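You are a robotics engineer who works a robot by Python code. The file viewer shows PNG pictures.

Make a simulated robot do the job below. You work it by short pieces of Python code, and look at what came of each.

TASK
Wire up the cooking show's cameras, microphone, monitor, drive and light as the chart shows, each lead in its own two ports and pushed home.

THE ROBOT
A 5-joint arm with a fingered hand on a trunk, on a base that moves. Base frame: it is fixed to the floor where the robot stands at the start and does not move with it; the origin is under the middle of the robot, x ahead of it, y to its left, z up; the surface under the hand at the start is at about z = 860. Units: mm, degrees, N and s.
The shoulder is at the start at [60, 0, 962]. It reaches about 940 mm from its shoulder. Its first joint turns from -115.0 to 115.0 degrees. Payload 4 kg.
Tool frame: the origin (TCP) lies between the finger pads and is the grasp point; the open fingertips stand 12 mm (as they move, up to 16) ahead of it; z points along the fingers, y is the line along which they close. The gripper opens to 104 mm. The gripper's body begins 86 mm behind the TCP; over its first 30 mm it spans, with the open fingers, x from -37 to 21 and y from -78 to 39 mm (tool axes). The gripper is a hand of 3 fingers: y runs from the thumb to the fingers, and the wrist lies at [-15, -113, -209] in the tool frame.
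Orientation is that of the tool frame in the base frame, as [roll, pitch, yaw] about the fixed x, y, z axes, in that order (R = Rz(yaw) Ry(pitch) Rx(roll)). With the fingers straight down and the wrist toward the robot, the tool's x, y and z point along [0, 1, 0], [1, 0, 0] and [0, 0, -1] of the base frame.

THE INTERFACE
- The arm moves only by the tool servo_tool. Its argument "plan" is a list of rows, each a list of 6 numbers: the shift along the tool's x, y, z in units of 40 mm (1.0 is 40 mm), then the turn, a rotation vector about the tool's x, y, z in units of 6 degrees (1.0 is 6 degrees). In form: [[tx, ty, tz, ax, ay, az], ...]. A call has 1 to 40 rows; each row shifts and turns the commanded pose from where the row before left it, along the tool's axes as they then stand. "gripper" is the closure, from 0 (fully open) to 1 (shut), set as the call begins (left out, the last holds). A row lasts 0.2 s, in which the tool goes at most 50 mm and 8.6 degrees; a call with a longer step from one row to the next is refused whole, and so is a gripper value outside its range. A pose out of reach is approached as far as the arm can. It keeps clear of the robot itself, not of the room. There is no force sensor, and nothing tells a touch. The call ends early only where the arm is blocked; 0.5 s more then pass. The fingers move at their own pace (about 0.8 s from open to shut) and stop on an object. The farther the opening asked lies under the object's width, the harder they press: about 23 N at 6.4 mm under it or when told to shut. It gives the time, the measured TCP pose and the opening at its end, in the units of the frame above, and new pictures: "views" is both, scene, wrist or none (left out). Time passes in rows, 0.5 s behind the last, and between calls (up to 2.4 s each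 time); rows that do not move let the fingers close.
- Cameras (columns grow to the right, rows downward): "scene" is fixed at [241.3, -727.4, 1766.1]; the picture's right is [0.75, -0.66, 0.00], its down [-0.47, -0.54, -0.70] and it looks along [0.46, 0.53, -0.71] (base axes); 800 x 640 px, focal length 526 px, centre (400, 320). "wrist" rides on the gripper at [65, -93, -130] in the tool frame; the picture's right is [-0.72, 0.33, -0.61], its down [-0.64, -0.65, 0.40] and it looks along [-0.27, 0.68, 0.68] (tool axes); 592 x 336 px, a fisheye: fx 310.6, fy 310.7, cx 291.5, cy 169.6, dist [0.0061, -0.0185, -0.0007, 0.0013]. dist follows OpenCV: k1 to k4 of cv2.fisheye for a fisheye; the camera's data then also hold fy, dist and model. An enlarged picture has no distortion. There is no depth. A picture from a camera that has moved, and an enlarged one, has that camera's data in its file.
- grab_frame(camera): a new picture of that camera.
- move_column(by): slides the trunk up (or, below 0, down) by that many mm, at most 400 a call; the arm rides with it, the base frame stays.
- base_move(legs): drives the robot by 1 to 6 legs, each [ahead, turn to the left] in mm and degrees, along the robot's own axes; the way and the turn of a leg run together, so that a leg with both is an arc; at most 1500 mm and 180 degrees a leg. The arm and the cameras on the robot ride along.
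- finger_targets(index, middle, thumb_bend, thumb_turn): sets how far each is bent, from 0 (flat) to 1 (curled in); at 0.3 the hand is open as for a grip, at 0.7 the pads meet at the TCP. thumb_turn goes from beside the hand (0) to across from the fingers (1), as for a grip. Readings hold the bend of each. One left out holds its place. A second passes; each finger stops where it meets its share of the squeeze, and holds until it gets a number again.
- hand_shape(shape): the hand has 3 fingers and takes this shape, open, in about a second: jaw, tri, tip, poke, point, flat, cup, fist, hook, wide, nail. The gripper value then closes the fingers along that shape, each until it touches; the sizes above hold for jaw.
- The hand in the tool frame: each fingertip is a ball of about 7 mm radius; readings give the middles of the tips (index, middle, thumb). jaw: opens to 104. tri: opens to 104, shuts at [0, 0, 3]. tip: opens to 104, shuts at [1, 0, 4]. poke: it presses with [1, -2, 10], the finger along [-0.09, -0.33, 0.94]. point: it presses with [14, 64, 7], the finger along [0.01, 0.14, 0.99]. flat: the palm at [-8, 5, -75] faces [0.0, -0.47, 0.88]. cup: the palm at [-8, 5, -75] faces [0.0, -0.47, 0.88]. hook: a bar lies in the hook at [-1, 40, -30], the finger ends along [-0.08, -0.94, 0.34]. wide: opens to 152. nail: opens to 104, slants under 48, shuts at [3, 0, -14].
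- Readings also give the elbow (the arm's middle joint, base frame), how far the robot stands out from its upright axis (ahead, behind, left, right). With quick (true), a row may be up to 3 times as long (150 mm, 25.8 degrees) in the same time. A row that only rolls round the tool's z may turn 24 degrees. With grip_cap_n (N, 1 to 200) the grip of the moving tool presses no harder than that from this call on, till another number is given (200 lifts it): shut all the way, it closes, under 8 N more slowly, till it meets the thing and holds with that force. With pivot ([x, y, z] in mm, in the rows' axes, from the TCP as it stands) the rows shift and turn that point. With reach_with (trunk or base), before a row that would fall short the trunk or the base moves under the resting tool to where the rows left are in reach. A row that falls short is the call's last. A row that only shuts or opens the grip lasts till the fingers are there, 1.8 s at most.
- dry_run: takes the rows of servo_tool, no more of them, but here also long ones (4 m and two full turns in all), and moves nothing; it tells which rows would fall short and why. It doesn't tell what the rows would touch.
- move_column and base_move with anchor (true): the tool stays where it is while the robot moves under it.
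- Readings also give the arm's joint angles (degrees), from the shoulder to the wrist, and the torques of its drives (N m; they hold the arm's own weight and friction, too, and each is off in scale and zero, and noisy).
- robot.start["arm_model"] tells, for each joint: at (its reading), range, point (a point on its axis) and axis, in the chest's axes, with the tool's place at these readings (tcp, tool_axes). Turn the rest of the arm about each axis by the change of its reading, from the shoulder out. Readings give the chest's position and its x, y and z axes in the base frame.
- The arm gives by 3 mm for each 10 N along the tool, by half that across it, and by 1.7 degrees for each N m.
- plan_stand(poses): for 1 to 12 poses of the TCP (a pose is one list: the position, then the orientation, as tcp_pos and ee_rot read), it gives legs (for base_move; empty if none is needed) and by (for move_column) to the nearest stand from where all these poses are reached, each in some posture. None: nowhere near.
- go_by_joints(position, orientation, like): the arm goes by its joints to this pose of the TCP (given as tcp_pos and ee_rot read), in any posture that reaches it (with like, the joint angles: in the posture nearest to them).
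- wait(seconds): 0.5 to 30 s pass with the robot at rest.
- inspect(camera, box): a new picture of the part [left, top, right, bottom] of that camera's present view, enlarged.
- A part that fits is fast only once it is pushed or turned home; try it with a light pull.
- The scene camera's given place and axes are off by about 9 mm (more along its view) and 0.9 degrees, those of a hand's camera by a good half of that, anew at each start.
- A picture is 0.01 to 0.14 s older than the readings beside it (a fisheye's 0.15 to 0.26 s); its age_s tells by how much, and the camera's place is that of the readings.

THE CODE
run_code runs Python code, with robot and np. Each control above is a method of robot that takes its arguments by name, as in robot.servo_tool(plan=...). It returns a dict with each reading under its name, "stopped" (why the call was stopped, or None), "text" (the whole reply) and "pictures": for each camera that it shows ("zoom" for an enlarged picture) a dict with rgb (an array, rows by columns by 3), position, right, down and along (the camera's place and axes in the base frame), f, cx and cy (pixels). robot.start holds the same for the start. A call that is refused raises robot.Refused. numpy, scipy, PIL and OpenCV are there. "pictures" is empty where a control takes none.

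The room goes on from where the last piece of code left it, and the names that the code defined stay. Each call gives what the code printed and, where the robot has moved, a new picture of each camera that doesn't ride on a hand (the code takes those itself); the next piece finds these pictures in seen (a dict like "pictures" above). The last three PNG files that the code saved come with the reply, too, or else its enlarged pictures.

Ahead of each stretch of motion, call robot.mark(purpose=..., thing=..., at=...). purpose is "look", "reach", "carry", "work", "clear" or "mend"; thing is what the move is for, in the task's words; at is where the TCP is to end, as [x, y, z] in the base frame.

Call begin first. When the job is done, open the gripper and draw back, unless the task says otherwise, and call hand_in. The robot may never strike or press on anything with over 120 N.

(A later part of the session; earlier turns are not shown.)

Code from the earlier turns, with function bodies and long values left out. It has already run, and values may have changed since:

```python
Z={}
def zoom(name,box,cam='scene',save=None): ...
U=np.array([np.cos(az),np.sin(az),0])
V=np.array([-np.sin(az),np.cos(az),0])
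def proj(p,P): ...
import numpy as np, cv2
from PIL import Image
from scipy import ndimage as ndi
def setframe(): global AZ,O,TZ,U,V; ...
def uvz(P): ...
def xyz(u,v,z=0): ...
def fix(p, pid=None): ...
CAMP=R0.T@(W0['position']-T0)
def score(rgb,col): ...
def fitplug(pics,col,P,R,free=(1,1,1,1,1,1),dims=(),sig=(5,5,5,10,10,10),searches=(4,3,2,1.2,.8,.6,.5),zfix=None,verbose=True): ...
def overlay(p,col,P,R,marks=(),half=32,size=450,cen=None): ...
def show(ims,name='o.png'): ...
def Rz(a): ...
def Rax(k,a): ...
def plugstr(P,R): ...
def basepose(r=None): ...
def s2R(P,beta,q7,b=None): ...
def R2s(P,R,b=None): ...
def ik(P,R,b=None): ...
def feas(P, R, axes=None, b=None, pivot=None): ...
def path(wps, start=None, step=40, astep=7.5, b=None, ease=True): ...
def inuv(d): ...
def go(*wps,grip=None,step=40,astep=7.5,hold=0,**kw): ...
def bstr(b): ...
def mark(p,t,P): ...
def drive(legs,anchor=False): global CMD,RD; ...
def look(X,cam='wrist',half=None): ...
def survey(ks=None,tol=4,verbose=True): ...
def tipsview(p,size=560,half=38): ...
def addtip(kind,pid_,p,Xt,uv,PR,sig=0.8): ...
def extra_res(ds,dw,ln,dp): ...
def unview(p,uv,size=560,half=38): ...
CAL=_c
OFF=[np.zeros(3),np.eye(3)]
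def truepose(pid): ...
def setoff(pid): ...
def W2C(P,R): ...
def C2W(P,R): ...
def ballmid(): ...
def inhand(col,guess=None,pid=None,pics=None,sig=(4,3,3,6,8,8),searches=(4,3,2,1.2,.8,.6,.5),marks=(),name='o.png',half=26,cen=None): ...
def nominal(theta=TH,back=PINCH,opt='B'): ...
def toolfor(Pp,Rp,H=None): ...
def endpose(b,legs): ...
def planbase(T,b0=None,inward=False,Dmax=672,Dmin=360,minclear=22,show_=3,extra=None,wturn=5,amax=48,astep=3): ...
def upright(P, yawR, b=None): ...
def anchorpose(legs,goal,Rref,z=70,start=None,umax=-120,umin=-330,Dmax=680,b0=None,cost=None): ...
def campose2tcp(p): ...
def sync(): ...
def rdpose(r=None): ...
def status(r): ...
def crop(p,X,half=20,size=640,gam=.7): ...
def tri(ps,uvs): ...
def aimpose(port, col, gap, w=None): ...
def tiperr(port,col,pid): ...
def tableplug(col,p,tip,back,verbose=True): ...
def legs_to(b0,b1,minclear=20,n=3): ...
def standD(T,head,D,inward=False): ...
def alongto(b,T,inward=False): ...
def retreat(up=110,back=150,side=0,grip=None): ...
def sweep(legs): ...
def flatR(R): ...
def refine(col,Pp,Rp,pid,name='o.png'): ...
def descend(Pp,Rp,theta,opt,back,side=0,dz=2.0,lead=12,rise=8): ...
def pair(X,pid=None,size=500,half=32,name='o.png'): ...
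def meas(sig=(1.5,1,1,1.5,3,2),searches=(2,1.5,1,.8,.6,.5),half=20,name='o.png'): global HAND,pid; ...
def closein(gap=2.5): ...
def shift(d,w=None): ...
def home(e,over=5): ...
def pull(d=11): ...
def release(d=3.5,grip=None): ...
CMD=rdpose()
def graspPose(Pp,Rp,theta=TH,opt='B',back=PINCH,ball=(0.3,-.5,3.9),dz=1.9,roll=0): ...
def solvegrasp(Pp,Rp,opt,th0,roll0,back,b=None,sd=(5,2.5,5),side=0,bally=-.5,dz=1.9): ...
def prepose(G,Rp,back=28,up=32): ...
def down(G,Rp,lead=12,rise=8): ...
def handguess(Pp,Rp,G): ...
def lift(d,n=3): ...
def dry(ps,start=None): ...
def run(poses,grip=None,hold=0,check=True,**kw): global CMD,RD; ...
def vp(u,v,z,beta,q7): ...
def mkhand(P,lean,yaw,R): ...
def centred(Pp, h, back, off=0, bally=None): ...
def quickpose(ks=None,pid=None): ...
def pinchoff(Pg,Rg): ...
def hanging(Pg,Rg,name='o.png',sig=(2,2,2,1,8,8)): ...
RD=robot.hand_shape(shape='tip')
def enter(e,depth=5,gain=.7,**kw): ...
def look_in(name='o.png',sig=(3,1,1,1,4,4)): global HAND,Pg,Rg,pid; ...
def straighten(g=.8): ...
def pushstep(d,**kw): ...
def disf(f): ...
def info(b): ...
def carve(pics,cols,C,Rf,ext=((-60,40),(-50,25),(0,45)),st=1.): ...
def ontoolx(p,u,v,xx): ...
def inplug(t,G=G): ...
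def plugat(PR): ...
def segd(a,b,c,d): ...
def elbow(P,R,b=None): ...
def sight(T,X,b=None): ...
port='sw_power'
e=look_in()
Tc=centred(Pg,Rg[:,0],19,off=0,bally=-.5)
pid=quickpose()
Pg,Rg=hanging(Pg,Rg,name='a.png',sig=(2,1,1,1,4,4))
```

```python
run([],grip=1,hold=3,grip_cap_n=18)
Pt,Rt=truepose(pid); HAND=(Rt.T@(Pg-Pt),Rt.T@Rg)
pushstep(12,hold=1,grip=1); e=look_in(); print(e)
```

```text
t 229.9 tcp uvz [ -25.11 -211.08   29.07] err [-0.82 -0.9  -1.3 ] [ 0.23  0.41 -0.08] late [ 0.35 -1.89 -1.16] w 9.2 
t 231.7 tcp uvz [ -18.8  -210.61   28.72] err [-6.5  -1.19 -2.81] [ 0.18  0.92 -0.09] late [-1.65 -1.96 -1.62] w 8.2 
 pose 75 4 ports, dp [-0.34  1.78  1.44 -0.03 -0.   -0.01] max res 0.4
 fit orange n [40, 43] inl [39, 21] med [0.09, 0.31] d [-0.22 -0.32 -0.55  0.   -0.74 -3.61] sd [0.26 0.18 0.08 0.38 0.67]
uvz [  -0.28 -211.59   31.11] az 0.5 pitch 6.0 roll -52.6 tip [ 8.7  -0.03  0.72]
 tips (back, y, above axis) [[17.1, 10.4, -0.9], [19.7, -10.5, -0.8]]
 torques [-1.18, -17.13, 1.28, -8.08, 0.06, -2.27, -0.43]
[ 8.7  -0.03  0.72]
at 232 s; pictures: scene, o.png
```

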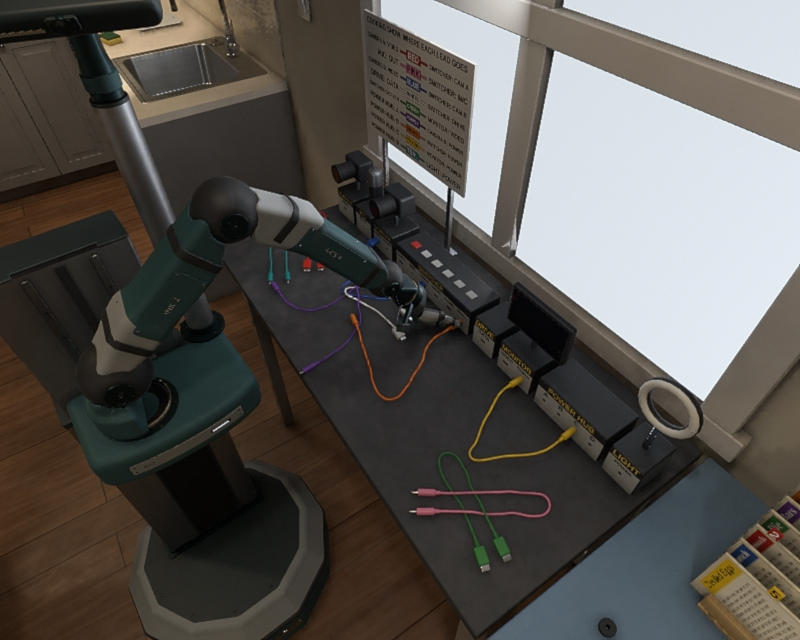

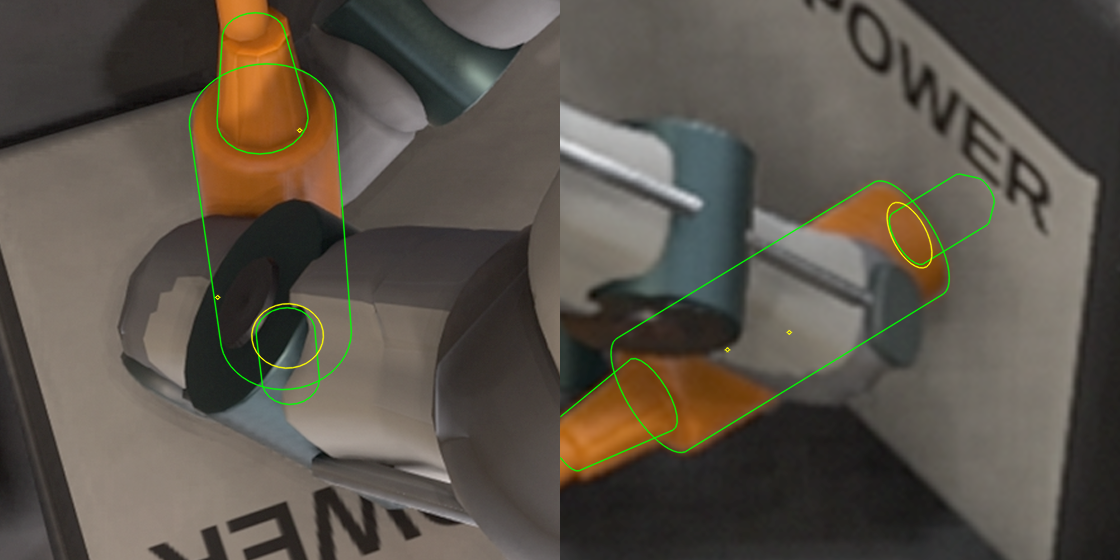

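```python
go(shift(1*U+[0,0,2.4]),step=2,hold=2); e=look_in(); print(e)
```

```text
t 232.6 tcp uvz [ -18.8  -210.39   31.01] err [-7.5  -0.97 -2.93] [ 0.11  0.97 -0.12] late [-0.63 -1.79 -1.63] w 8.2 
 pose 76 4 ports, dp [ 1.08  1.49  0.1  -0.05  0.01  0.03] max res 0.2
 fit orange n [43, 46] inl [43, 36] med [0.14, 0.12] d [ 0.06 -0.3   0.09  0.    2.03  3.53] sd [0.21 0.17 0.08 0.33 0.59]
uvz [   0.07 -211.42   31.27] az 1.0 pitch 1.9 roll -53.0 tip [9.09 0.23 0.24]
 tips (back, y, above axis) [[15.3, 9.9, -1.1], [19.2, -11.0, -1.1]]
 torques [-0.43, -18.08, 1.31, -9.07, 0.06, -2.41, -0.47]
[9.09 0.23 0.24]
at 233 s; pictures: scene, o.png
```

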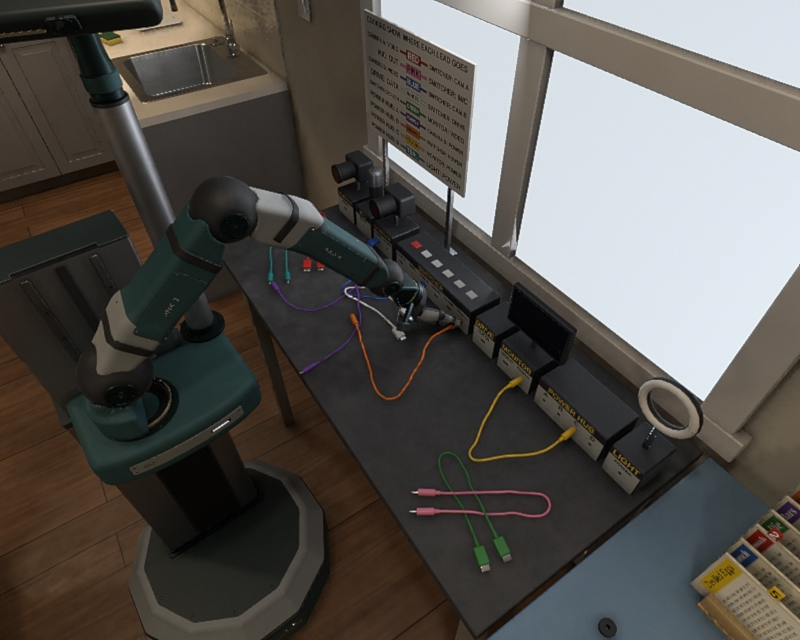

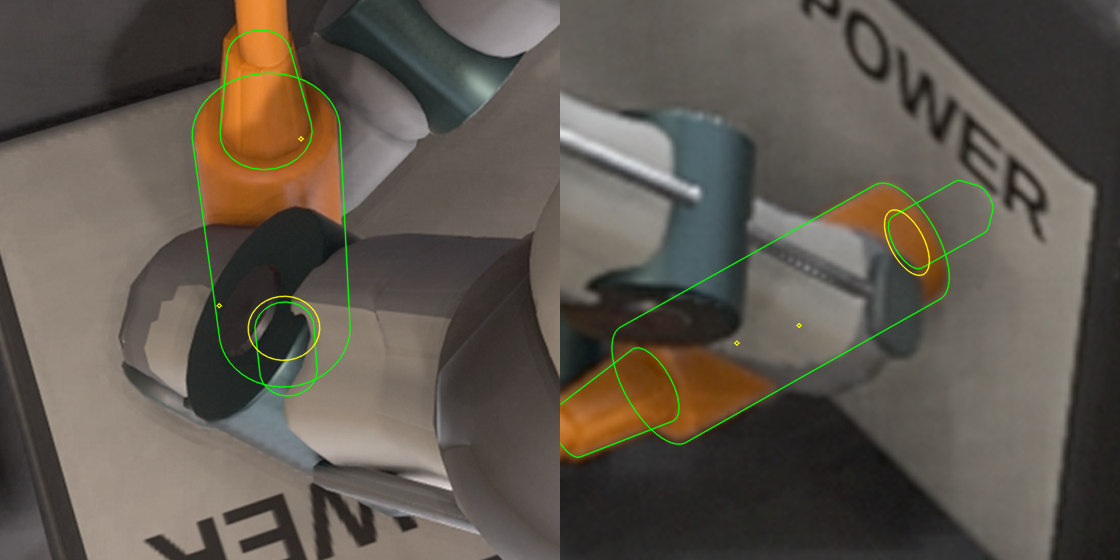

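```python
mark('work','orange lead, light pull on plug in sw_power',CAL['L'][port]-22*U)
go(shift(-13*U-[0,0,3.6]),step=3.5,hold=1); e=look_in(); print(e)
if e[0]>8.5:
    release(3,.78); retreat(up=110,back=90,side=-60)
    zoom('k',[275,265,455,409]); Image.fromarray(Z['k']['rgb']).resize((1200,960),Image.LANCZOS).save('k.png')
```

```text
t 234.1 tcp uvz [ -21.61 -210.39   30.76] err [ 2.69 -0.97  0.43] [ 0.06 -0.02 -0.13] late [-0.18 -1.3  -1.87] w 7.9 
 pose 77 4 ports, dp [ 0.63  1.08  0.41 -0.06  0.01  0.07] max res 0.3
 fit orange n [43, 44] inl [37, 36] med [0.11, 0.1] d [2.7  0.08 0.87 0.   2.58 2.37] sd [0.23 0.18 0.07 0.32 0.55]
uvz [  -0.44 -211.26   31.35] az 0.4 pitch -0.6 roll -53.2 tip [ 8.59  0.29 -0.07]
 tips (back, y, above axis) [[18.1, 8.8, -2.5], [17.6, -10.6, 1.5]]
 torques [-0.5, -12.9, 1.15, -1.49, 0.06, 0.54, 0.01]
[ 8.59  0.29 -0.07]
t 235.0 tcp uvz [ -23.07 -208.93   30.1 ] err [-1.77  0.49 -0.22] [ 0.13  0.32 -0.03] late [-0.47  0.44 -1.23] w 24.4 
t 236.9 tcp uvz [-112.57 -270.36  141.51] err [-1.28 -0.94  1.18] [ 0.14  0.13 -0.17] late [-0.61 -2.18 -0.53] w 22.6
at 237 s; pictures: scene, o.png, k.png
```

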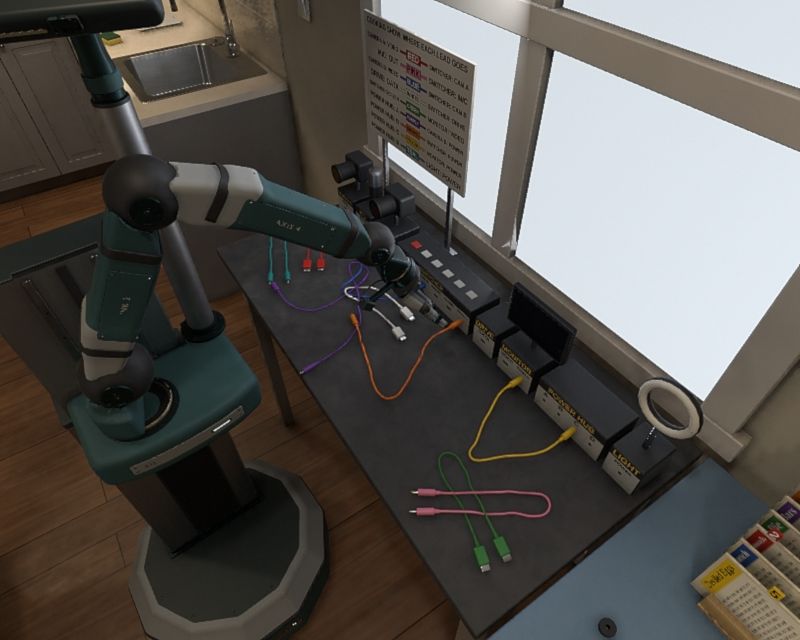

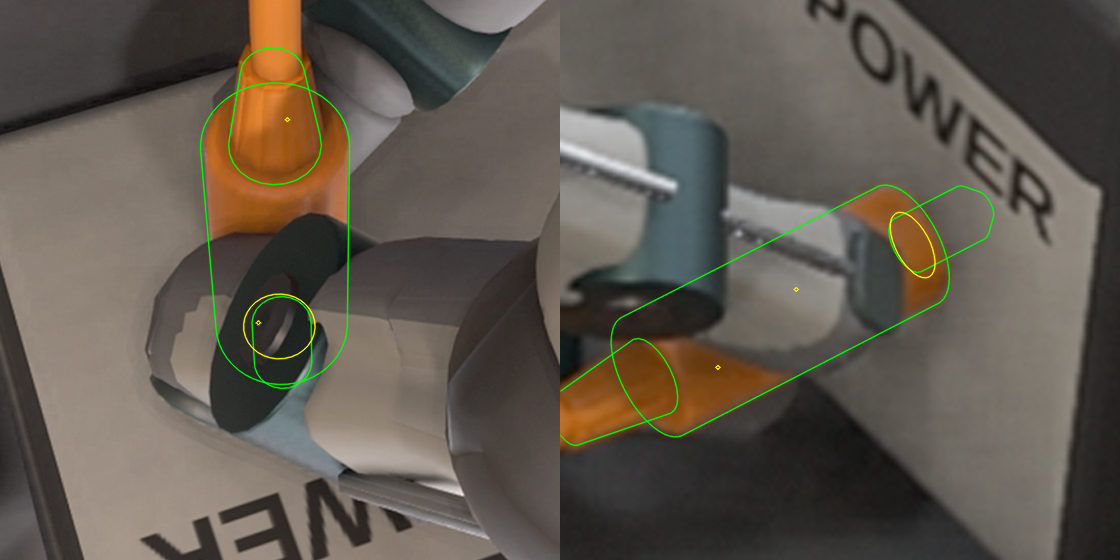

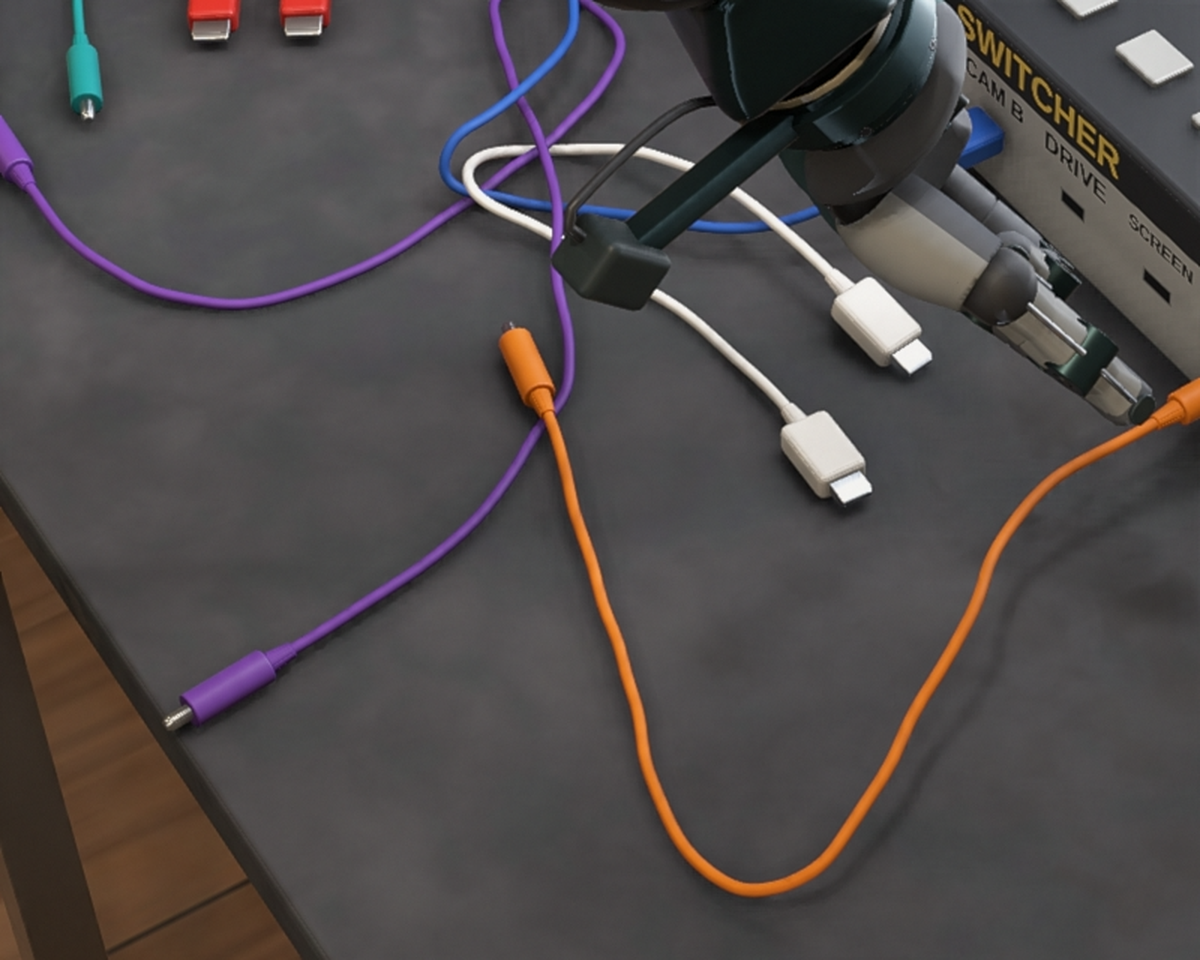

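```python
def seated(port,col,name=None,wrist=False):
    X=CAL['L'][port]; ps=[fix(look(X-12*U,'scene'))]
    if wrist:
        w=look(X-12*U,half=45)
        if w is not None: ps.append(fix(w,pid))
    Pq,Rq=fitplug(ps,col,X.copy(),Rz(AZ),sig=(2,.3,.3,1.5,3,3),searches=(2,1.5,1,.8,.6,.5),through=X,verbose=False); print(port,col,plugstr(Pq,Rq))
    return [overlay(p,col,Pq,Rq,size=400,half=24) for p in ps]
pid=quickpose()
show(seated('sw_power','orange')+seated('hubC','yellow')+seated('mon_power','yellow'),'a.png')
p=Z['k']; Pp,Rp=tableplug('orange',p,(510/1.5,325/1.5),(540/1.5,395/1.5))
Pp,Rp=refine('orange',Pp,Rp,pid,name='b.png')
PuB=tableplug('purple',p,(168/1.5,722/1.5),(268/1.5,665/1.5))
W1_=tableplug('white',p,(918/1.5,365/1.5),(850/1.5,290/1.5));W2_=tableplug('white',p,(856/1.5,497/1.5),(803/1.5,424/1.5))
```

```text
pose 78 7 ports, dp [ 1.77  2.34  0.08 -0.07 -0.04  0.08] max res 0.5
sw_power orange uvz [  -0.2  -211.42   31.24] az 2.1 pitch 0.3 roll -0.0
hubC yellow uvz [  -0.24 -557.2    31.17] az 3.7 pitch 0.3 roll -0.0
mon_power yellow uvz [   0.15 -411.56   31.25] az 0.4 pitch -1.1 roll 0.0
 fit orange n [88] inl [41] med [0.32] d [-0.51  0.46  0.11  0.    1.23 -0.56] sd [0.4  0.12 0.3  1.36 0.61]
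  orange uvz [-190.1   -35.02    5.79] az 76.1 pitch -1.2 roll -0.0
 fit orange n [89] inl [64] med [0.21] d [-0.09 -0.04  0.24  0.    1.18  0.19] sd [0.95 0.21 0.94 1.04 0.45]
  orange uvz [-190.13  -35.11    5.73] az 76.3 pitch -2.4 roll -0.0
 fit purple n [90] inl [81] med [0.13] d [ 0.18 -0.08  0.08  0.   -0.94  2.62] sd [0.27 0.25 0.3  2.79 2.2 ]
  purple uvz [-362.52 -122.39    6.32] az -172.7 pitch 0.9 roll -0.0
 fit white n [83] inl [66] med [0.1] d [ 3.2  -0.82  0.1   0.89  5.3   4.48] sd [0.44 0.19 0.3  2.71 2.22 1.37]
  white uvz [ -77.1  -114.44    4.73] az -86.6 pitch -5.3 roll 1.1
 fit white n [82] inl [79] med [0.04] d [ 0.97 -0.57  0.09 -0.29 -1.6   0.85] sd [0.32 0.15 0.3  2.08 1.37 0.74]
  white uvz [-130.51 -158.04    6.51] az -94.5 pitch 1.6 roll -0.3
at 237 s; pictures: a.png, b.png
```

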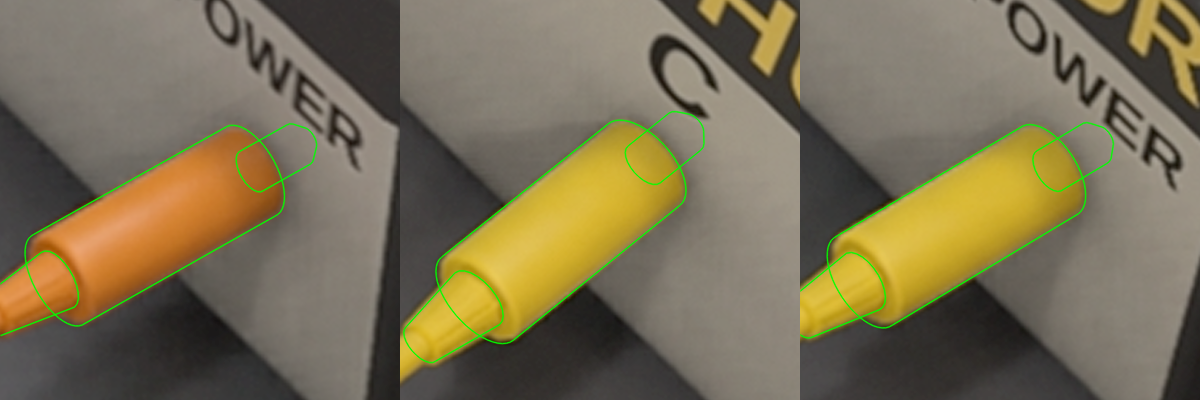

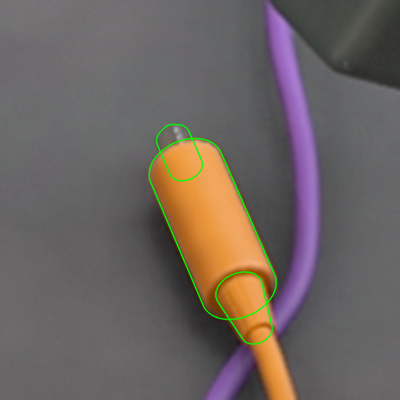

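```python
col='orange'; port='hubB'; OFF[0]*=0;OFF[1]=np.eye(3)
def cordpts(p,c,C,Rf,z=2.2,ext=((-70,20),(-45,45))):
    s=score(p['rgb'],c); out=[]
    for x in np.arange(ext[0][0],ext[0][1]+1,10):
        ys=np.arange(ext[1][0],ext[1][1],.5); Wd=np.array([C[0],C[1],TZ+z])+x*Rf[:,0]+ys[:,None]*Rf[:,1]; uv=proj(p,Wd); m=ndi.map_coordinates(s,[uv[:,1],uv[:,0]],order=1,cval=0)>(.5 if c!='white' else 5.2)
        lab,n=ndi.label(m); out.append((int(x),[round(float(ys[lab==i+1].mean()),1) for i in range(n)]))
    print(c,out)
pz=fix(look(Pp-15*Rp[:,0],'scene',half=40)); Image.fromarray(pz['rgb']).save('a.png')
cordpts(pz,'purple',Pp,flatR(Rp)); cordpts(pz,'orange',Pp,flatR(Rp),z=4)
G=graspPose(Pp,flatR(Rp),50,'B',18,dz=-.2); HAND=nominal(50,18,'B'); T=toolfor(CAL['L'][port]-12*U,Rz(AZ))
L=planbase(G,show_=4,extra=lambda b:ik(*feas(*T,axes=[U,.03*V,[0,0,.03]],b=b,pivot=HAND[0]),b)['ok'])
for l in L:
    b=endpose(basepose(),l); T_=feas(*T,axes=[U,.03*V,[0,0,.03]],b=b,pivot=HAND[0]); print('  port',ik(*T_,b),plugat(T_))
```

```text
purple [(-70, [30.8]), (-60, [20.2]), (-50, [11.5]), (-40, [3.5]), (-30, [-8.0]), (-20, [-13.5]), (-10, [-17.0]), (0, [-19.2]), (10, [-21.0]), (20, [-22.2])]
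orange [(-70, [2.0]), (-60, [0.5]), (-50, [-0.5]), (-40, [-1.0]), (-30, [0.2]), (-20, [-0.2]), (-10, [-0.2]), (0, [-0.2]), (10, []), (20, [])]
  [[269.7, -3.0], [0.0, 18.0]] u -665 v -323 head -71.1 z 1076 clear 165 [-103.   37.  130.  -45.   63.] 363
  [[273.9, -6.0], [0.0, 21.0]] u -672 v -327 head -71.1 z 1076 clear 164 [-103.   37.  128.  -44.   63.] 371
  [[273.2, -6.0], [0.0, 24.0]] u -672 v -327 head -68.1 z 1076 clear 164 [-100.   37.  129.  -45.   63.] 368
  [[272.6, -6.0], [0.0, 27.0]] u -672 v -326 head -65.1 z 1076 clear 165 [-97.  37. 129. -45.  63.] 364
  port {'ok': True, 'q': array([-55.51,  35.34, 110.04,  -4.85, 105.7 ]), 'D': 459, 'beta': np.float64(39.5), 'eps': np.float64(-0.0)} uvz [ -12.03 -517.02   31.3 ] az 0.0 pitch 0.0 roll 37.0
  port {'ok': True, 'q': array([-56.09,  35.99, 108.73,  -4.06, 106.44]), 'D': 465, 'beta': np.float64(39.3), 'eps': np.float64(-0.0)} uvz [ -12.03 -517.02   31.3 ] az 0.0 pitch 0.0 roll 37.5
  port {'ok': True, 'q': array([-52.85,  35.72, 109.28,  -4.39, 106.13]), 'D': 463, 'beta': np.float64(39.4), 'eps': np.float64(-0.0)} uvz [ -12.03 -517.02   31.3 ] az 0.0 pitch 0.0 roll 37.3
  port {'ok': True, 'q': array([-49.61,  35.45, 109.82,  -4.71, 105.82]), 'D': 460, 'beta': np.float64(39.4), 'eps': np.float64(-0.0)} uvz [ -12.03 -517.02   31.3 ] az 0.0 pitch 0.0 roll 37.1
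at 237 s; pictures: a.png
```

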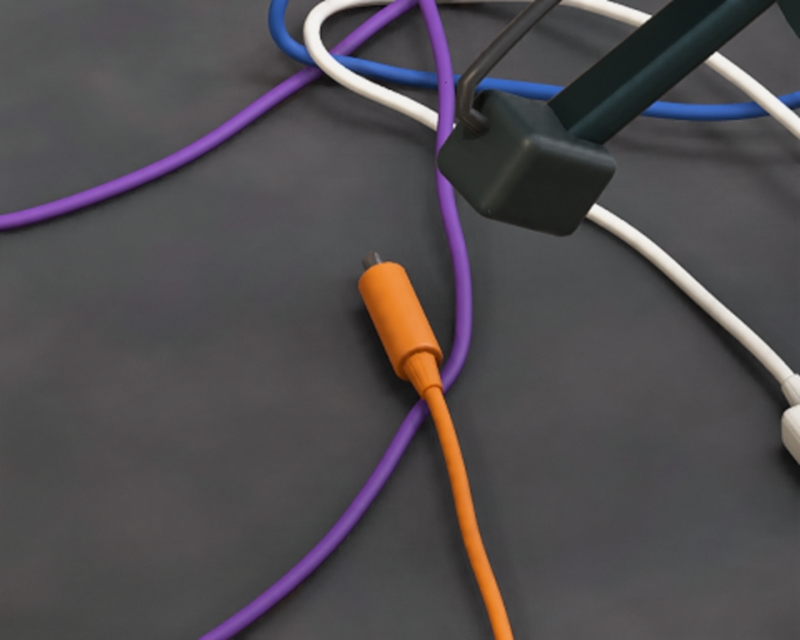

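```python
Rf=flatR(Rp); Pn=Pp+14*Rf[:,1]; Rn=Rz(4)@Rf
G=graspPose(Pn,Rn,50,'B',18,dz=-.2); b0=basepose()
for head in (-66,-60,-50):
    for D in (385,420):
        b1=standD(G,head,D); print(head,D,bstr(b1),ik(*G,b1)['q'].round()); legs_to(b0,b1,n=2)
```

```text
-66 385 u -676 v -366 head -66.0 z 1076 [-102.   38.  125.  -43.   63.]
  [[312.4, -7.9], [0.0, 28.1]] clear 137
  [[0.0, -4.0], [312.1, 0.0], [0.0, 24.1]] clear 141
-66 420 u -705 v -387 head -66.0 z 1076 [-102.   41.  118.  -38.   63.]
  [[0.0, -8.9], [334.4, 0.0], [0.0, 29.1]] clear 143
  [[335.7, -17.9], [0.0, 38.0]] clear 138
-60 385 u -682 v -369 head -60.0 z 1076 [-96.  38. 125. -43.  63.]
  [[315.4, -10.0], [0.0, 36.1]] clear 137
  [[315.4, -10.0], [0.0, 36.1]] clear 137
-60 420 u -711 v -390 head -60.0 z 1076 [-96.  41. 118. -38.  63.]
  [[0.0, -9.9], [337.7, 0.0], [0.0, 36.0]] clear 145
  [[339.4, -19.7], [0.0, 45.8]] clear 139
-50 385 u -691 v -375 head -50.0 z 1076 [-86.  38. 125. -43.  63.]
  [[322.0, -13.0], [0.0, 49.1]] clear 138
  [[0.0, -6.5], [321.3, 0.0], [0.0, 42.6]] clear 142
-50 420 u -720 v -396 head -50.0 z 1076 [-86.  41. 118. -38.  63.]
  [[0.0, -11.2], [344.7, 0.0], [0.0, 47.3]] clear 147
  [[0.0, -8.7], [344.8, -5.0], [0.0, 49.8]] clear 145
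at 237 s; pictures: none, as the robot has not moved
```

```python
legs=legs_to(b0,standD(G,-60,390),n=1)[0]; sweep(legs)
mark('reach','orange lead, second plug',G[0]); drive(legs)
G0,x=solvegrasp(Pp,Rp,'B',50,0,18,dz=-.2,sd=(1.5,1,8))
Pre=prepose(G0,Rp,20,34)
ps=path([(Pre[0]+[0,0,45]-40*Rf[:,0],s2R(Pre[0]+[0,0,45]-40*Rf[:,0],54,45)),Pre],step=36)
print(len(ps),[int(uvz(p+R@CAMP)[2]) for p,R in ps])
run(ps,grip=.765,hold=2)
pid=quickpose(); Pp,Rp=refine(col,Pp,Rp,pid,name='a.png'); setoff(pid); print(RD['joint torques'],np.round(RD['fingertips'],1))
```

```text
[[318.7, -11.5], [0.0, 37.6]] clear 138
 sweep [[-111.0, -269.0, 140.0], [-133.0, -484.0, 140.0], [-176.0, -695.0, 140.0], [-99.0, -513.0, 140.0], [-84.0, -317.0, 140.0]]
t 240.7 planned u -686 v -372 head -60.0 z 1076 | got u -685 v -362 head -60.0 z 1075 | clear 138 tcp [ -84.75 -306.82  140.52] 
 grasp lean 50.0 roll 0.0 yaw 2.3 {'ok': True, 'q': array([-94.04,  38.32, 124.33, -41.78,  63.25]), 'D': 390, 'beta': np.float64(59.1), 'eps': np.float64(-0.0)} cam z 140
23 [239, 233, 228, 224, 220, 217, 214, 213, 212, 211, 211, 212, 213, 214, 215, 216, 217, 218, 217, 212, 199, 179, 173]
t 245.8 tcp uvz [-197.39  -74.22   43.03] err [1.89 1.02 1.55] [ 0.01 -0.19 -0.07] late [ 2.07 -0.31  1.99] w 23.4 
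 pose 79 9 ports, dp [ 0.43 -1.43 -0.04 -0.04  0.01  0.06] max res 1.1
 fit orange n [49, 0] inl [47, 0] med [0.02, None] d [-0.11  0.03 -0.07  0.    0.39 -0.27] sd [0.44 0.38 0.67 2.26 1.32]
  orange uvz [-190.12  -35.23    5.56] az 76.0 pitch -2.8 roll -0.0
off [ 2.53 -0.32  1.51] [-0.06 -0.18 -0.01]
[-0.02, -12.03, 1.26, -2.86, 0.07, -0.72, -0.15] [[  0.8  19.1   3.5]
 [ -8.9  -3.9 -46.8]
 [ -0.5 -19.1   2.5]]
at 246 s; pictures: scene, a.png
```

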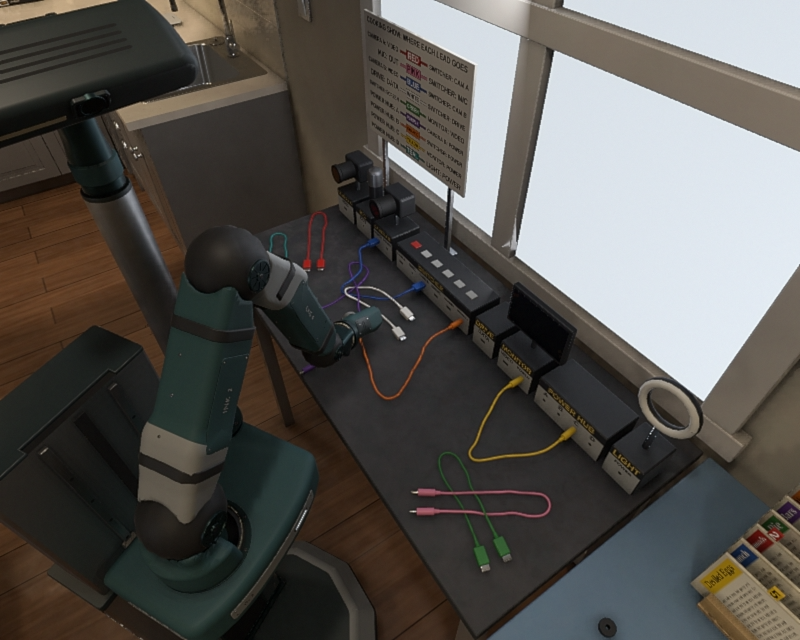

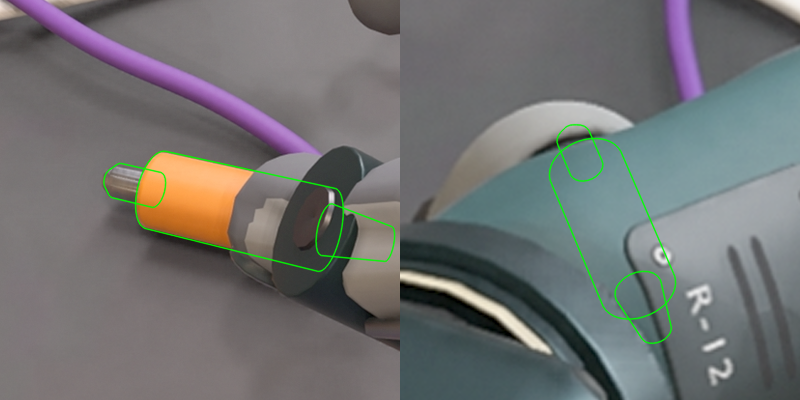

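```python
Rf=flatR(Rp); G0,x=solvegrasp(Pp,Rp,'B',50,0,17,dz=0.3,sd=(1.5,1,8))
def at(dx,dy,dz): return feas(G0[0]+dx*Rf[:,0]+dy*Rf[:,1]+[0,0,dz],G0[1],axes=[[0,0,1]])
run(path([at(-4,1,11),at(0,5,6),at(0,20,6)],step=8)+path([at(0,14,3),at(0,14,0)],start=at(0,20,6),step=4),hold=2)
pid=quickpose(); print(RD['joint torques'],np.round(RD['fingertips'],1))
q=[fix(look(Pp-15*Rp[:,0]+12*Rf[:,1],half=60),pid)]
Pp,Rp=fitplug(q,col,Pp+13*Rf[:,1],Rz(4)@Rp,sig=(3,5,1,2,3,6),searches=(5,3,2,1.2,.8,.6,.5),zfix=(TZ+5.8,.4)); print(plugstr(Pp,Rp)); pinchoff(Pp,Rp)
show([overlay(q[0],col,Pp,Rp,size=640,half=32)],'a.png')
Pt,Rt=truepose(pid)
for t in RD['fingertips']: print(uvz(Pt+Rt@np.array(t)))
```

```text
grasp lean 50.0 roll 0.0 yaw 2.7 {'ok': True, 'q': array([-94.26,  38.35, 124.5 , -41.85,  63.4 ]), 'D': 389, 'beta': np.float64(59.0), 'eps': np.float64(-0.0)} cam z 139
t 249.1 tcp uvz [-207.87  -48.59   11.99] err [2.6  2.66 5.53] [ 0.02 -0.42  0.07] late [3.2  2.49 0.75] w 24.4 
 pose 80 9 ports, dp [-0.6  -1.67 -0.   -0.03  0.    0.11] max res 1.5
[1.93, -8.02, 1.44, -0.9, 0.06, 0.48, -0.3] [[  0.3  17.    2.8]
 [ -8.9  -3.9 -46.8]
 [  0.7 -20.    2.9]]
 fit orange n [68] inl [66] med [0.03] d [ 2.54 -0.6  -0.32  0.   -1.82 -5.33] sd [0.37 0.23 0.31 1.9  1.29]
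uvz [-200.34  -30.      5.59] az 74.7 pitch -1.0 roll -0.2
 tips (back, y, above axis) [[17.9, 12.8, 4.5], [20.9, -24.2, 4.8]]
[-191.06  -50.99   10.49]
[-219.42  -90.6    35.17]
[-227.43  -44.19   10.59]
at 249 s; pictures: scene, a.png
```

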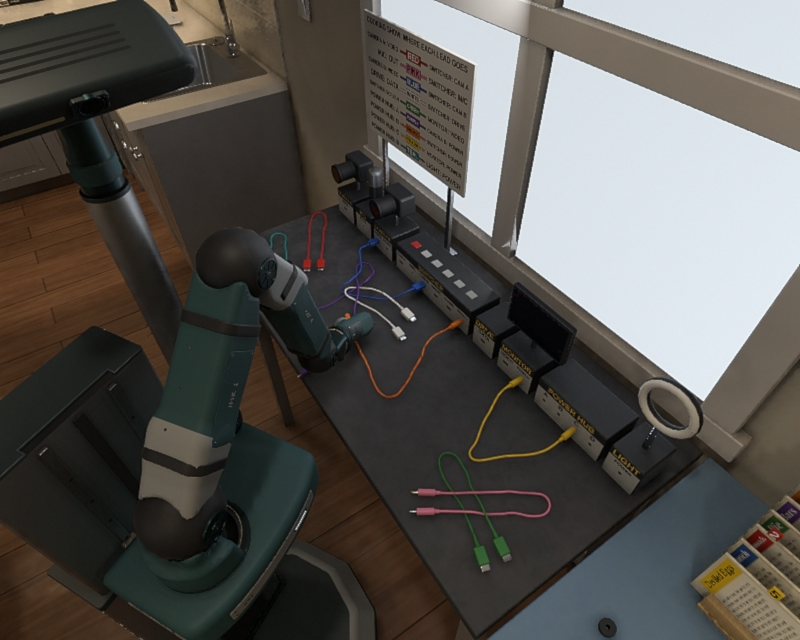

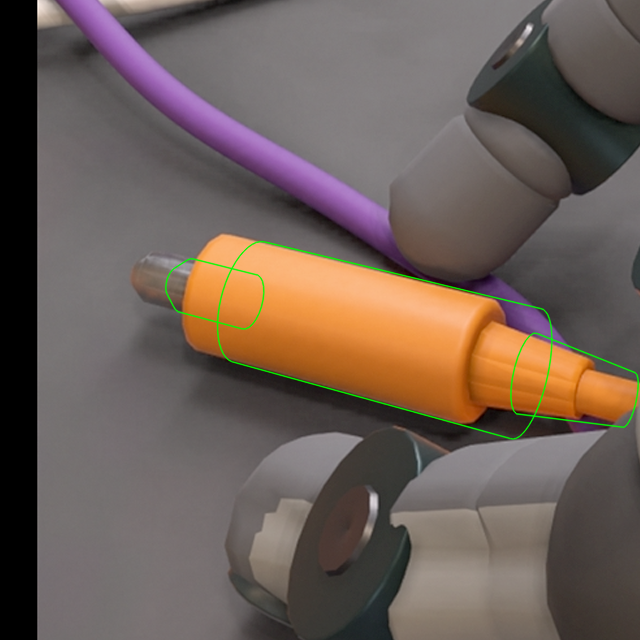

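```python
Pp,Rp=fitplug(q,col,Pp+4.5*Rp[:,0],Rp,sig=(3,3,1,2,3,6),searches=(2,1.5,1.2,.8,.6,.5),zfix=(TZ+5.8,.4)); print(plugstr(Pp,Rp)); pinchoff(Pp,Rp)
Rf=flatR(Rp); C0=CMD
def rel(dx,dy,dz): return feas(C0[0]+dx*Rf[:,0]+dy*Rf[:,1]+[0,0,dz],C0[1],axes=[[0,0,1]])
run(path([rel(-1,-17,1.5)],step=6,ease=False)+[rel(-1,-17,6),rel(-1,-16,12)],hold=1)
pid=quickpose(); print(RD['joint torques'],np.round(RD['fingertips'],1))
q=[fix(look(Pp-15*Rp[:,0],half=60),pid)]
Pp,Rp=fitplug(q,col,Pp,Rp,sig=(3,5,1,2,3,6),searches=(5,3,2,1.2,.8,.6,.5),zfix=(TZ+5.8,.4)); print(plugstr(Pp,Rp)); pinchoff(Pp,Rp)
show([overlay(q[0],col,Pp,Rp,size=640,half=32)],'a.png'); cordpts(q[0],'purple',Pp,flatR(Rp),ext=((-40,20),(-45,10)))
```

```text
fit orange n [89] inl [89] med [0.02] d [ 0.08 -0.08 -0.11  0.    3.07 -2.13] sd [0.18 0.2  0.3  0.93 0.64]
uvz [-198.53  -25.81    4.6 ] az 72.5 pitch -4.0 roll -0.3
 tips (back, y, above axis) [[22.1, 11.8, 4.2], [26.6, -25.2, 4.4]]
t 250.8 tcp uvz [-193.84  -55.34   18.19] err [ 1.66  1.66 -0.27] [-0.1  -0.14  0.07] late [1.13 2.63 0.26] w 23.2 
 pose 81 9 ports, dp [-0.4  -2.57  0.93  0.04 -0.06 -0.03] max res 1.2
[-0.15, -12.01, 1.14, -2.99, 0.06, -0.72, -0.13] [[ -0.3  20.8   4. ]
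 [ -8.9  -3.9 -46.8]
 [ -0.2 -18.7   3. ]]
 fit orange n [70] inl [69] med [0.02] d [ 1.36 -4.37  0.29  0.    0.78  2.32] sd [0.23 0.19 0.32 1.05 0.64]
uvz [-194.53  -25.65    4.61] az 74.9 pitch -4.8 roll -0.1
 tips (back, y, above axis) [[27.7, 27.9, 9.3], [30.9, -11.6, 9.9]]
purple [(-40, []), (-30, [-12.0]), (-20, [-17.0]), (-10, [-21.0]), (0, [-24.5]), (10, [-27.0]), (20, [-29.8])]
at 251 s; pictures: scene, a.png
```

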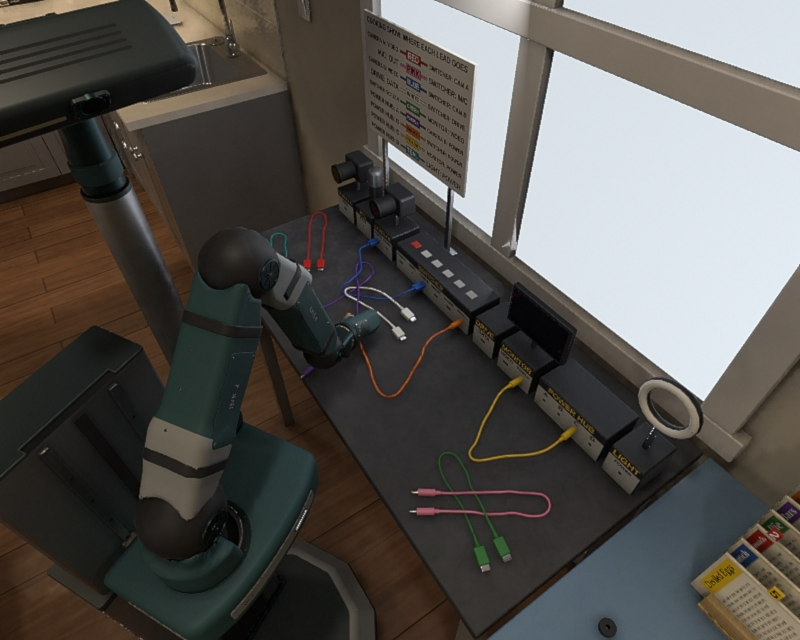

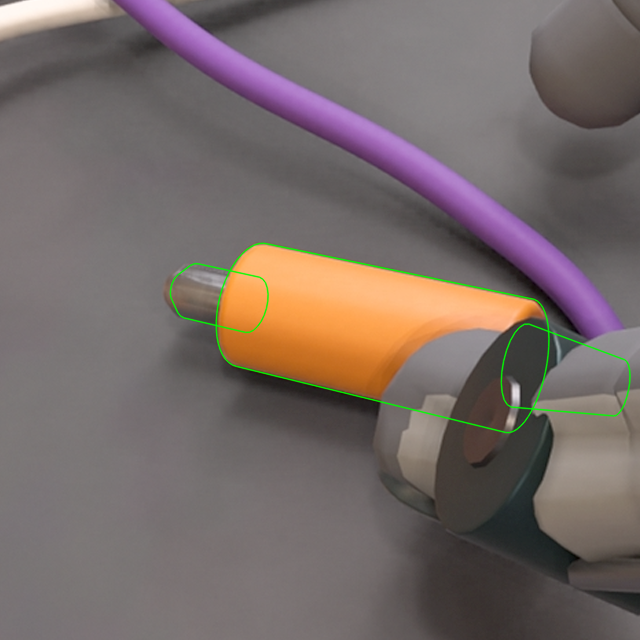

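```python
Rf=flatR(Rp); C0=CMD
run(path([rel(12,12,1),rel(15,15.5,-3),rel(15,15.5,-10.5),rel(11.5,15.5,-11)],step=6),grip=.79,hold=2)
pid=quickpose(); print(RD['joint torques'],np.round(RD['fingertips'],1))
q=[fix(look(Pp-15*Rp[:,0],half=60),pid)]
Pp,Rp=fitplug(q,col,Pp,Rp,sig=(3,5,1,2,3,6),searches=(4,3,2,1.2,.8,.6,.5),zfix=(TZ+5.8,.4)); print(plugstr(Pp,Rp)); pinchoff(Pp,Rp)
show([overlay(q[0],col,Pp,Rp,size=640,half=32)],'a.png')
Pt,Rt=truepose(pid)
for t in RD['fingertips']: print(uvz(Pt+Rt@np.array(t)))
```

```text
t 253.0 tcp uvz [-206.16  -41.83   11.33] err [1.31 0.02 3.87] [ 0.02 -0.17  0.08] late [ 1.39 -0.28  0.2 ] w 23.3 
 pose 82 9 ports, dp [ 0.73  0.38  0.33  0.08 -0.03  0.09] max res 1.7
[-0.38, -10.16, 1.27, -1.4, 0.07, 0.1, -0.27] [[ -0.2  17.4   3.1]
 [ -8.9  -3.9 -46.8]
 [  1.2 -17.8   2.9]]
 fit orange n [89] inl [89] med [0.02] d [ 0.35  1.7   0.02  0.    0.1  -0.48] sd [0.17 0.2  0.28 0.97 0.69]
uvz [-195.96  -24.91    4.57] az 74.4 pitch -4.9 roll -0.1
 tips (back, y, above axis) [[14.7, 10.7, 3.6], [17.8, -24.5, 4.9]]
[-187.97  -42.02    9.51]
[-216.26  -81.75   34.81]
[-222.55  -35.42   10.74]
at 253 s; pictures: scene, a.png
```

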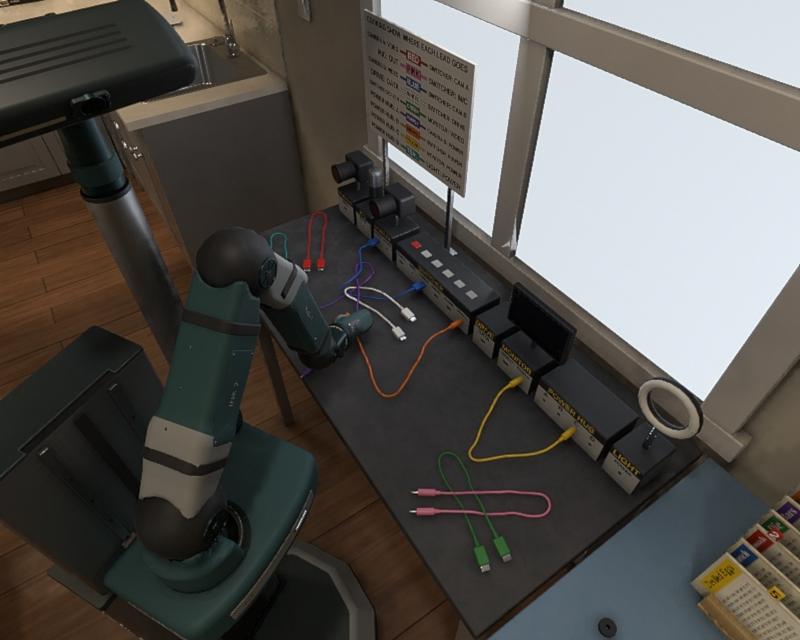

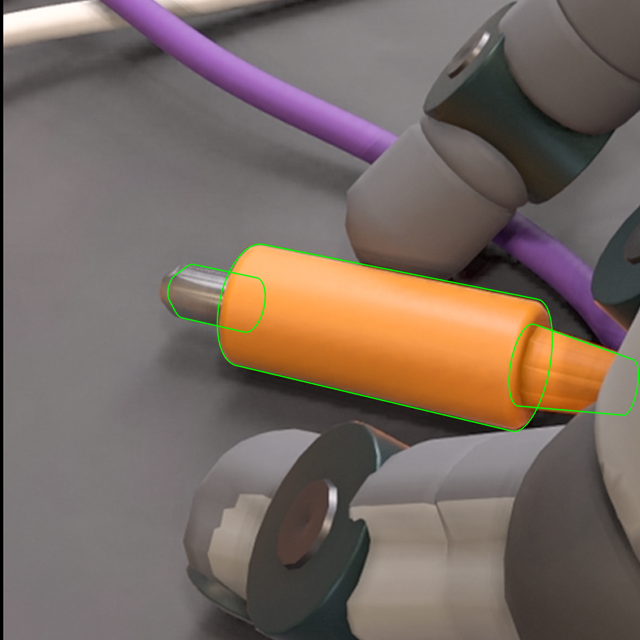

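```python
Rf=flatR(Rp); C0=CMD; piv=np.array([.3,-.5,3.9])
Rr=Rax(Rf[:,0],2.5)@C0[1]; Pc=C0[0]+C0[1]@piv+[0,0,-2.2]-1.5*Rf[:,0]
T1=feas(Pc-Rr@piv,Rr,axes=[[0,0,1]],pivot=piv); print(inuv(T1[1][:,1]))
run([C0],grip=.85,hold=1,grip_cap_n=10); run([T1],hold=2)
pid=quickpose(); print(RD['joint torques'],np.round(RD['fingertips'],1))
q=[fix(look(Pp-15*Rp[:,0],half=60),pid)]
Pp,Rp=fitplug(q,col,Pp+3*Rf[:,1],Rp,sig=(3,5,1,2,3,6),searches=(4,3,2,1.2,.8,.6,.5),zfix=(TZ+5.8,.4)); print(plugstr(Pp,Rp)); pinchoff(Pp,Rp)
show([overlay(q[0],col,Pp,Rp,size=640,half=32)],'a.png')
Pt,Rt=truepose(pid)
for t in RD['fingertips']: print(uvz(Pt+Rt@np.array(t)))
```

```text
[ 0.98 -0.19 -0.05]
t 254.2 tcp uvz [-207.09  -41.32   10.48] err [0.38 0.53 3.02] [-0.11 -0.08  0.08] late [-0.32  0.72  0.05] w 15.6 
t 255.3 tcp uvz [-206.21  -42.81   11.09] err [1.64 0.51 5.87] [ 0.08 -0.57  0.19] late [0.8  0.28 1.15] w 13.4 
 pose 83 9 ports, dp [ 0.46 -0.12 -0.49  0.04  0.02  0.08] max res 1.3
[0.48, -7.91, 1.21, -0.53, 0.05, 0.66, -0.34] [[  1.4  12.5   2.8]
 [ -8.7  -4.2 -50.1]
 [  1.3 -11.5   2.9]]
 fit orange n [53] inl [52] med [0.03] d [-0.79  2.38 -0.15  0.    0.67  5.77] sd [0.22 0.23 0.34 1.32 0.95]
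uvz [-202.84  -23.91    4.31] az 80.2 pitch -5.6 roll 0.4
 tips (back, y, above axis) [[16.8, 13.0, 4.0], [16.4, -11.0, 3.9]]
[-192.93  -42.2     9.42]
[-217.21  -85.67   35.89]
[-216.49  -37.69   10.19]
at 255 s; pictures: scene, a.png
```

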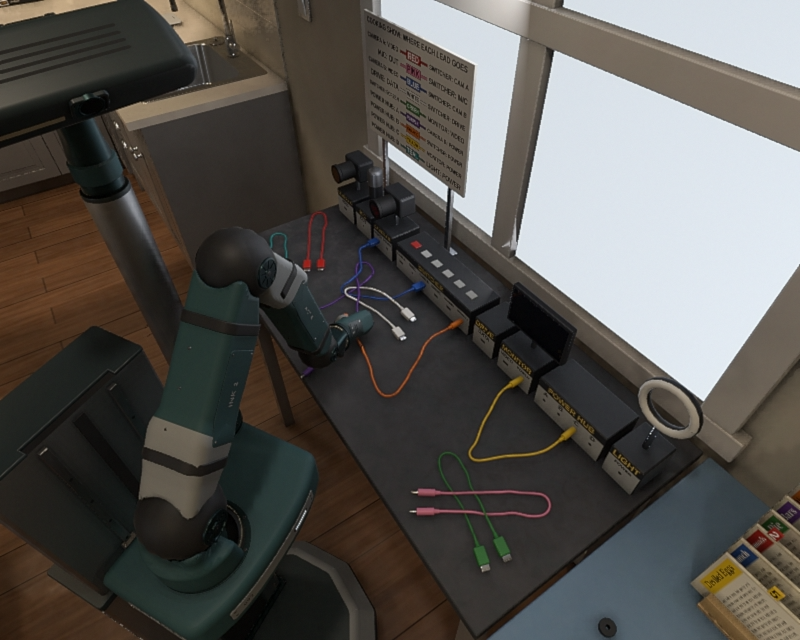

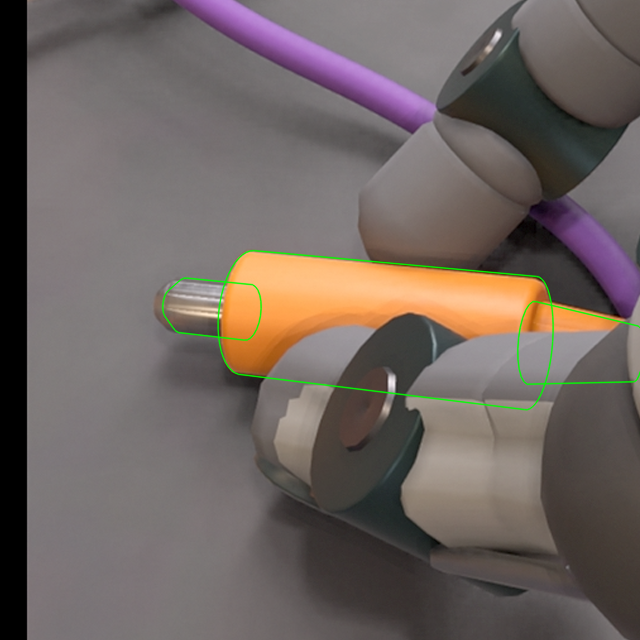

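```python
run([],grip=1,hold=3,grip_cap_n=5)
Pt,Rt=truepose(pid); HAND=(Rt.T@(Pp-Pt),Rt.T@Rp)
mark('carry','orange lead, second plug to hub port B',CAL['L'][port]-35*U)
bb,q7,_,_=R2s(*CMD); P1=CMD[0]+[0,0,50]-10*V; T0=feas(CMD[0]+[0,0,4],CMD[1])
run([T0]+path([(P1,s2R(P1,bb,q7))],start=T0,step=9),grip=1,hold=1)
pid=quickpose(); HAND=inhand(col,pid=pid,name='a.png',sig=(3,2,1.5,3,5,5)); Pt,Rt=truepose(pid); pinchoff(Pt+Rt@HAND[0],Rt@HAND[1]); print(RD['joint torques'],np.round(RD['fingertips'],1))
```

```text
t 256.0 tcp uvz [-205.92  -42.82   10.67] err [1.93 0.5  5.44] [ 0.06 -0.57  0.19] late [0.78 0.32 1.13] w 14.4 
t 257.9 tcp uvz [-206.71  -53.79   55.63] err [ 1.14 -0.47  0.41] [-0.11  0.02  0.01] late [2.33 0.02 0.2 ] w 9.9 
 pose 84 9 ports, dp [ 0.75 -0.29 -0.96  0.04  0.04  0.08] max res 1.2
 fit orange n [54, 8] inl [54, 5] med [0.04, 0.23] d [ 0.08 -0.43 -0.67  0.   -0.48 -5.08] sd [0.47 0.65 0.89 1.79 1.23]
 plug uvz [-201.34  -35.42   48.17] az 74.1 pitch -5.4 roll 0.5
 in hand [ 7.24  1.01 18.81] lean 55.4 yaw 4.3 roll -1.9
 tips (back, y, above axis) [[14.4, 11.3, 3.9], [17.3, -10.8, 4.3]]
[-0.29, -11.42, 1.14, -3.29, 0.07, -0.65, -0.15] [[  1.8  12.3   4. ]
 [ -8.6  -3.5 -52.4]
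 [  1.4  -9.8   2.7]]
at 258 s; pictures: scene, a.png
```

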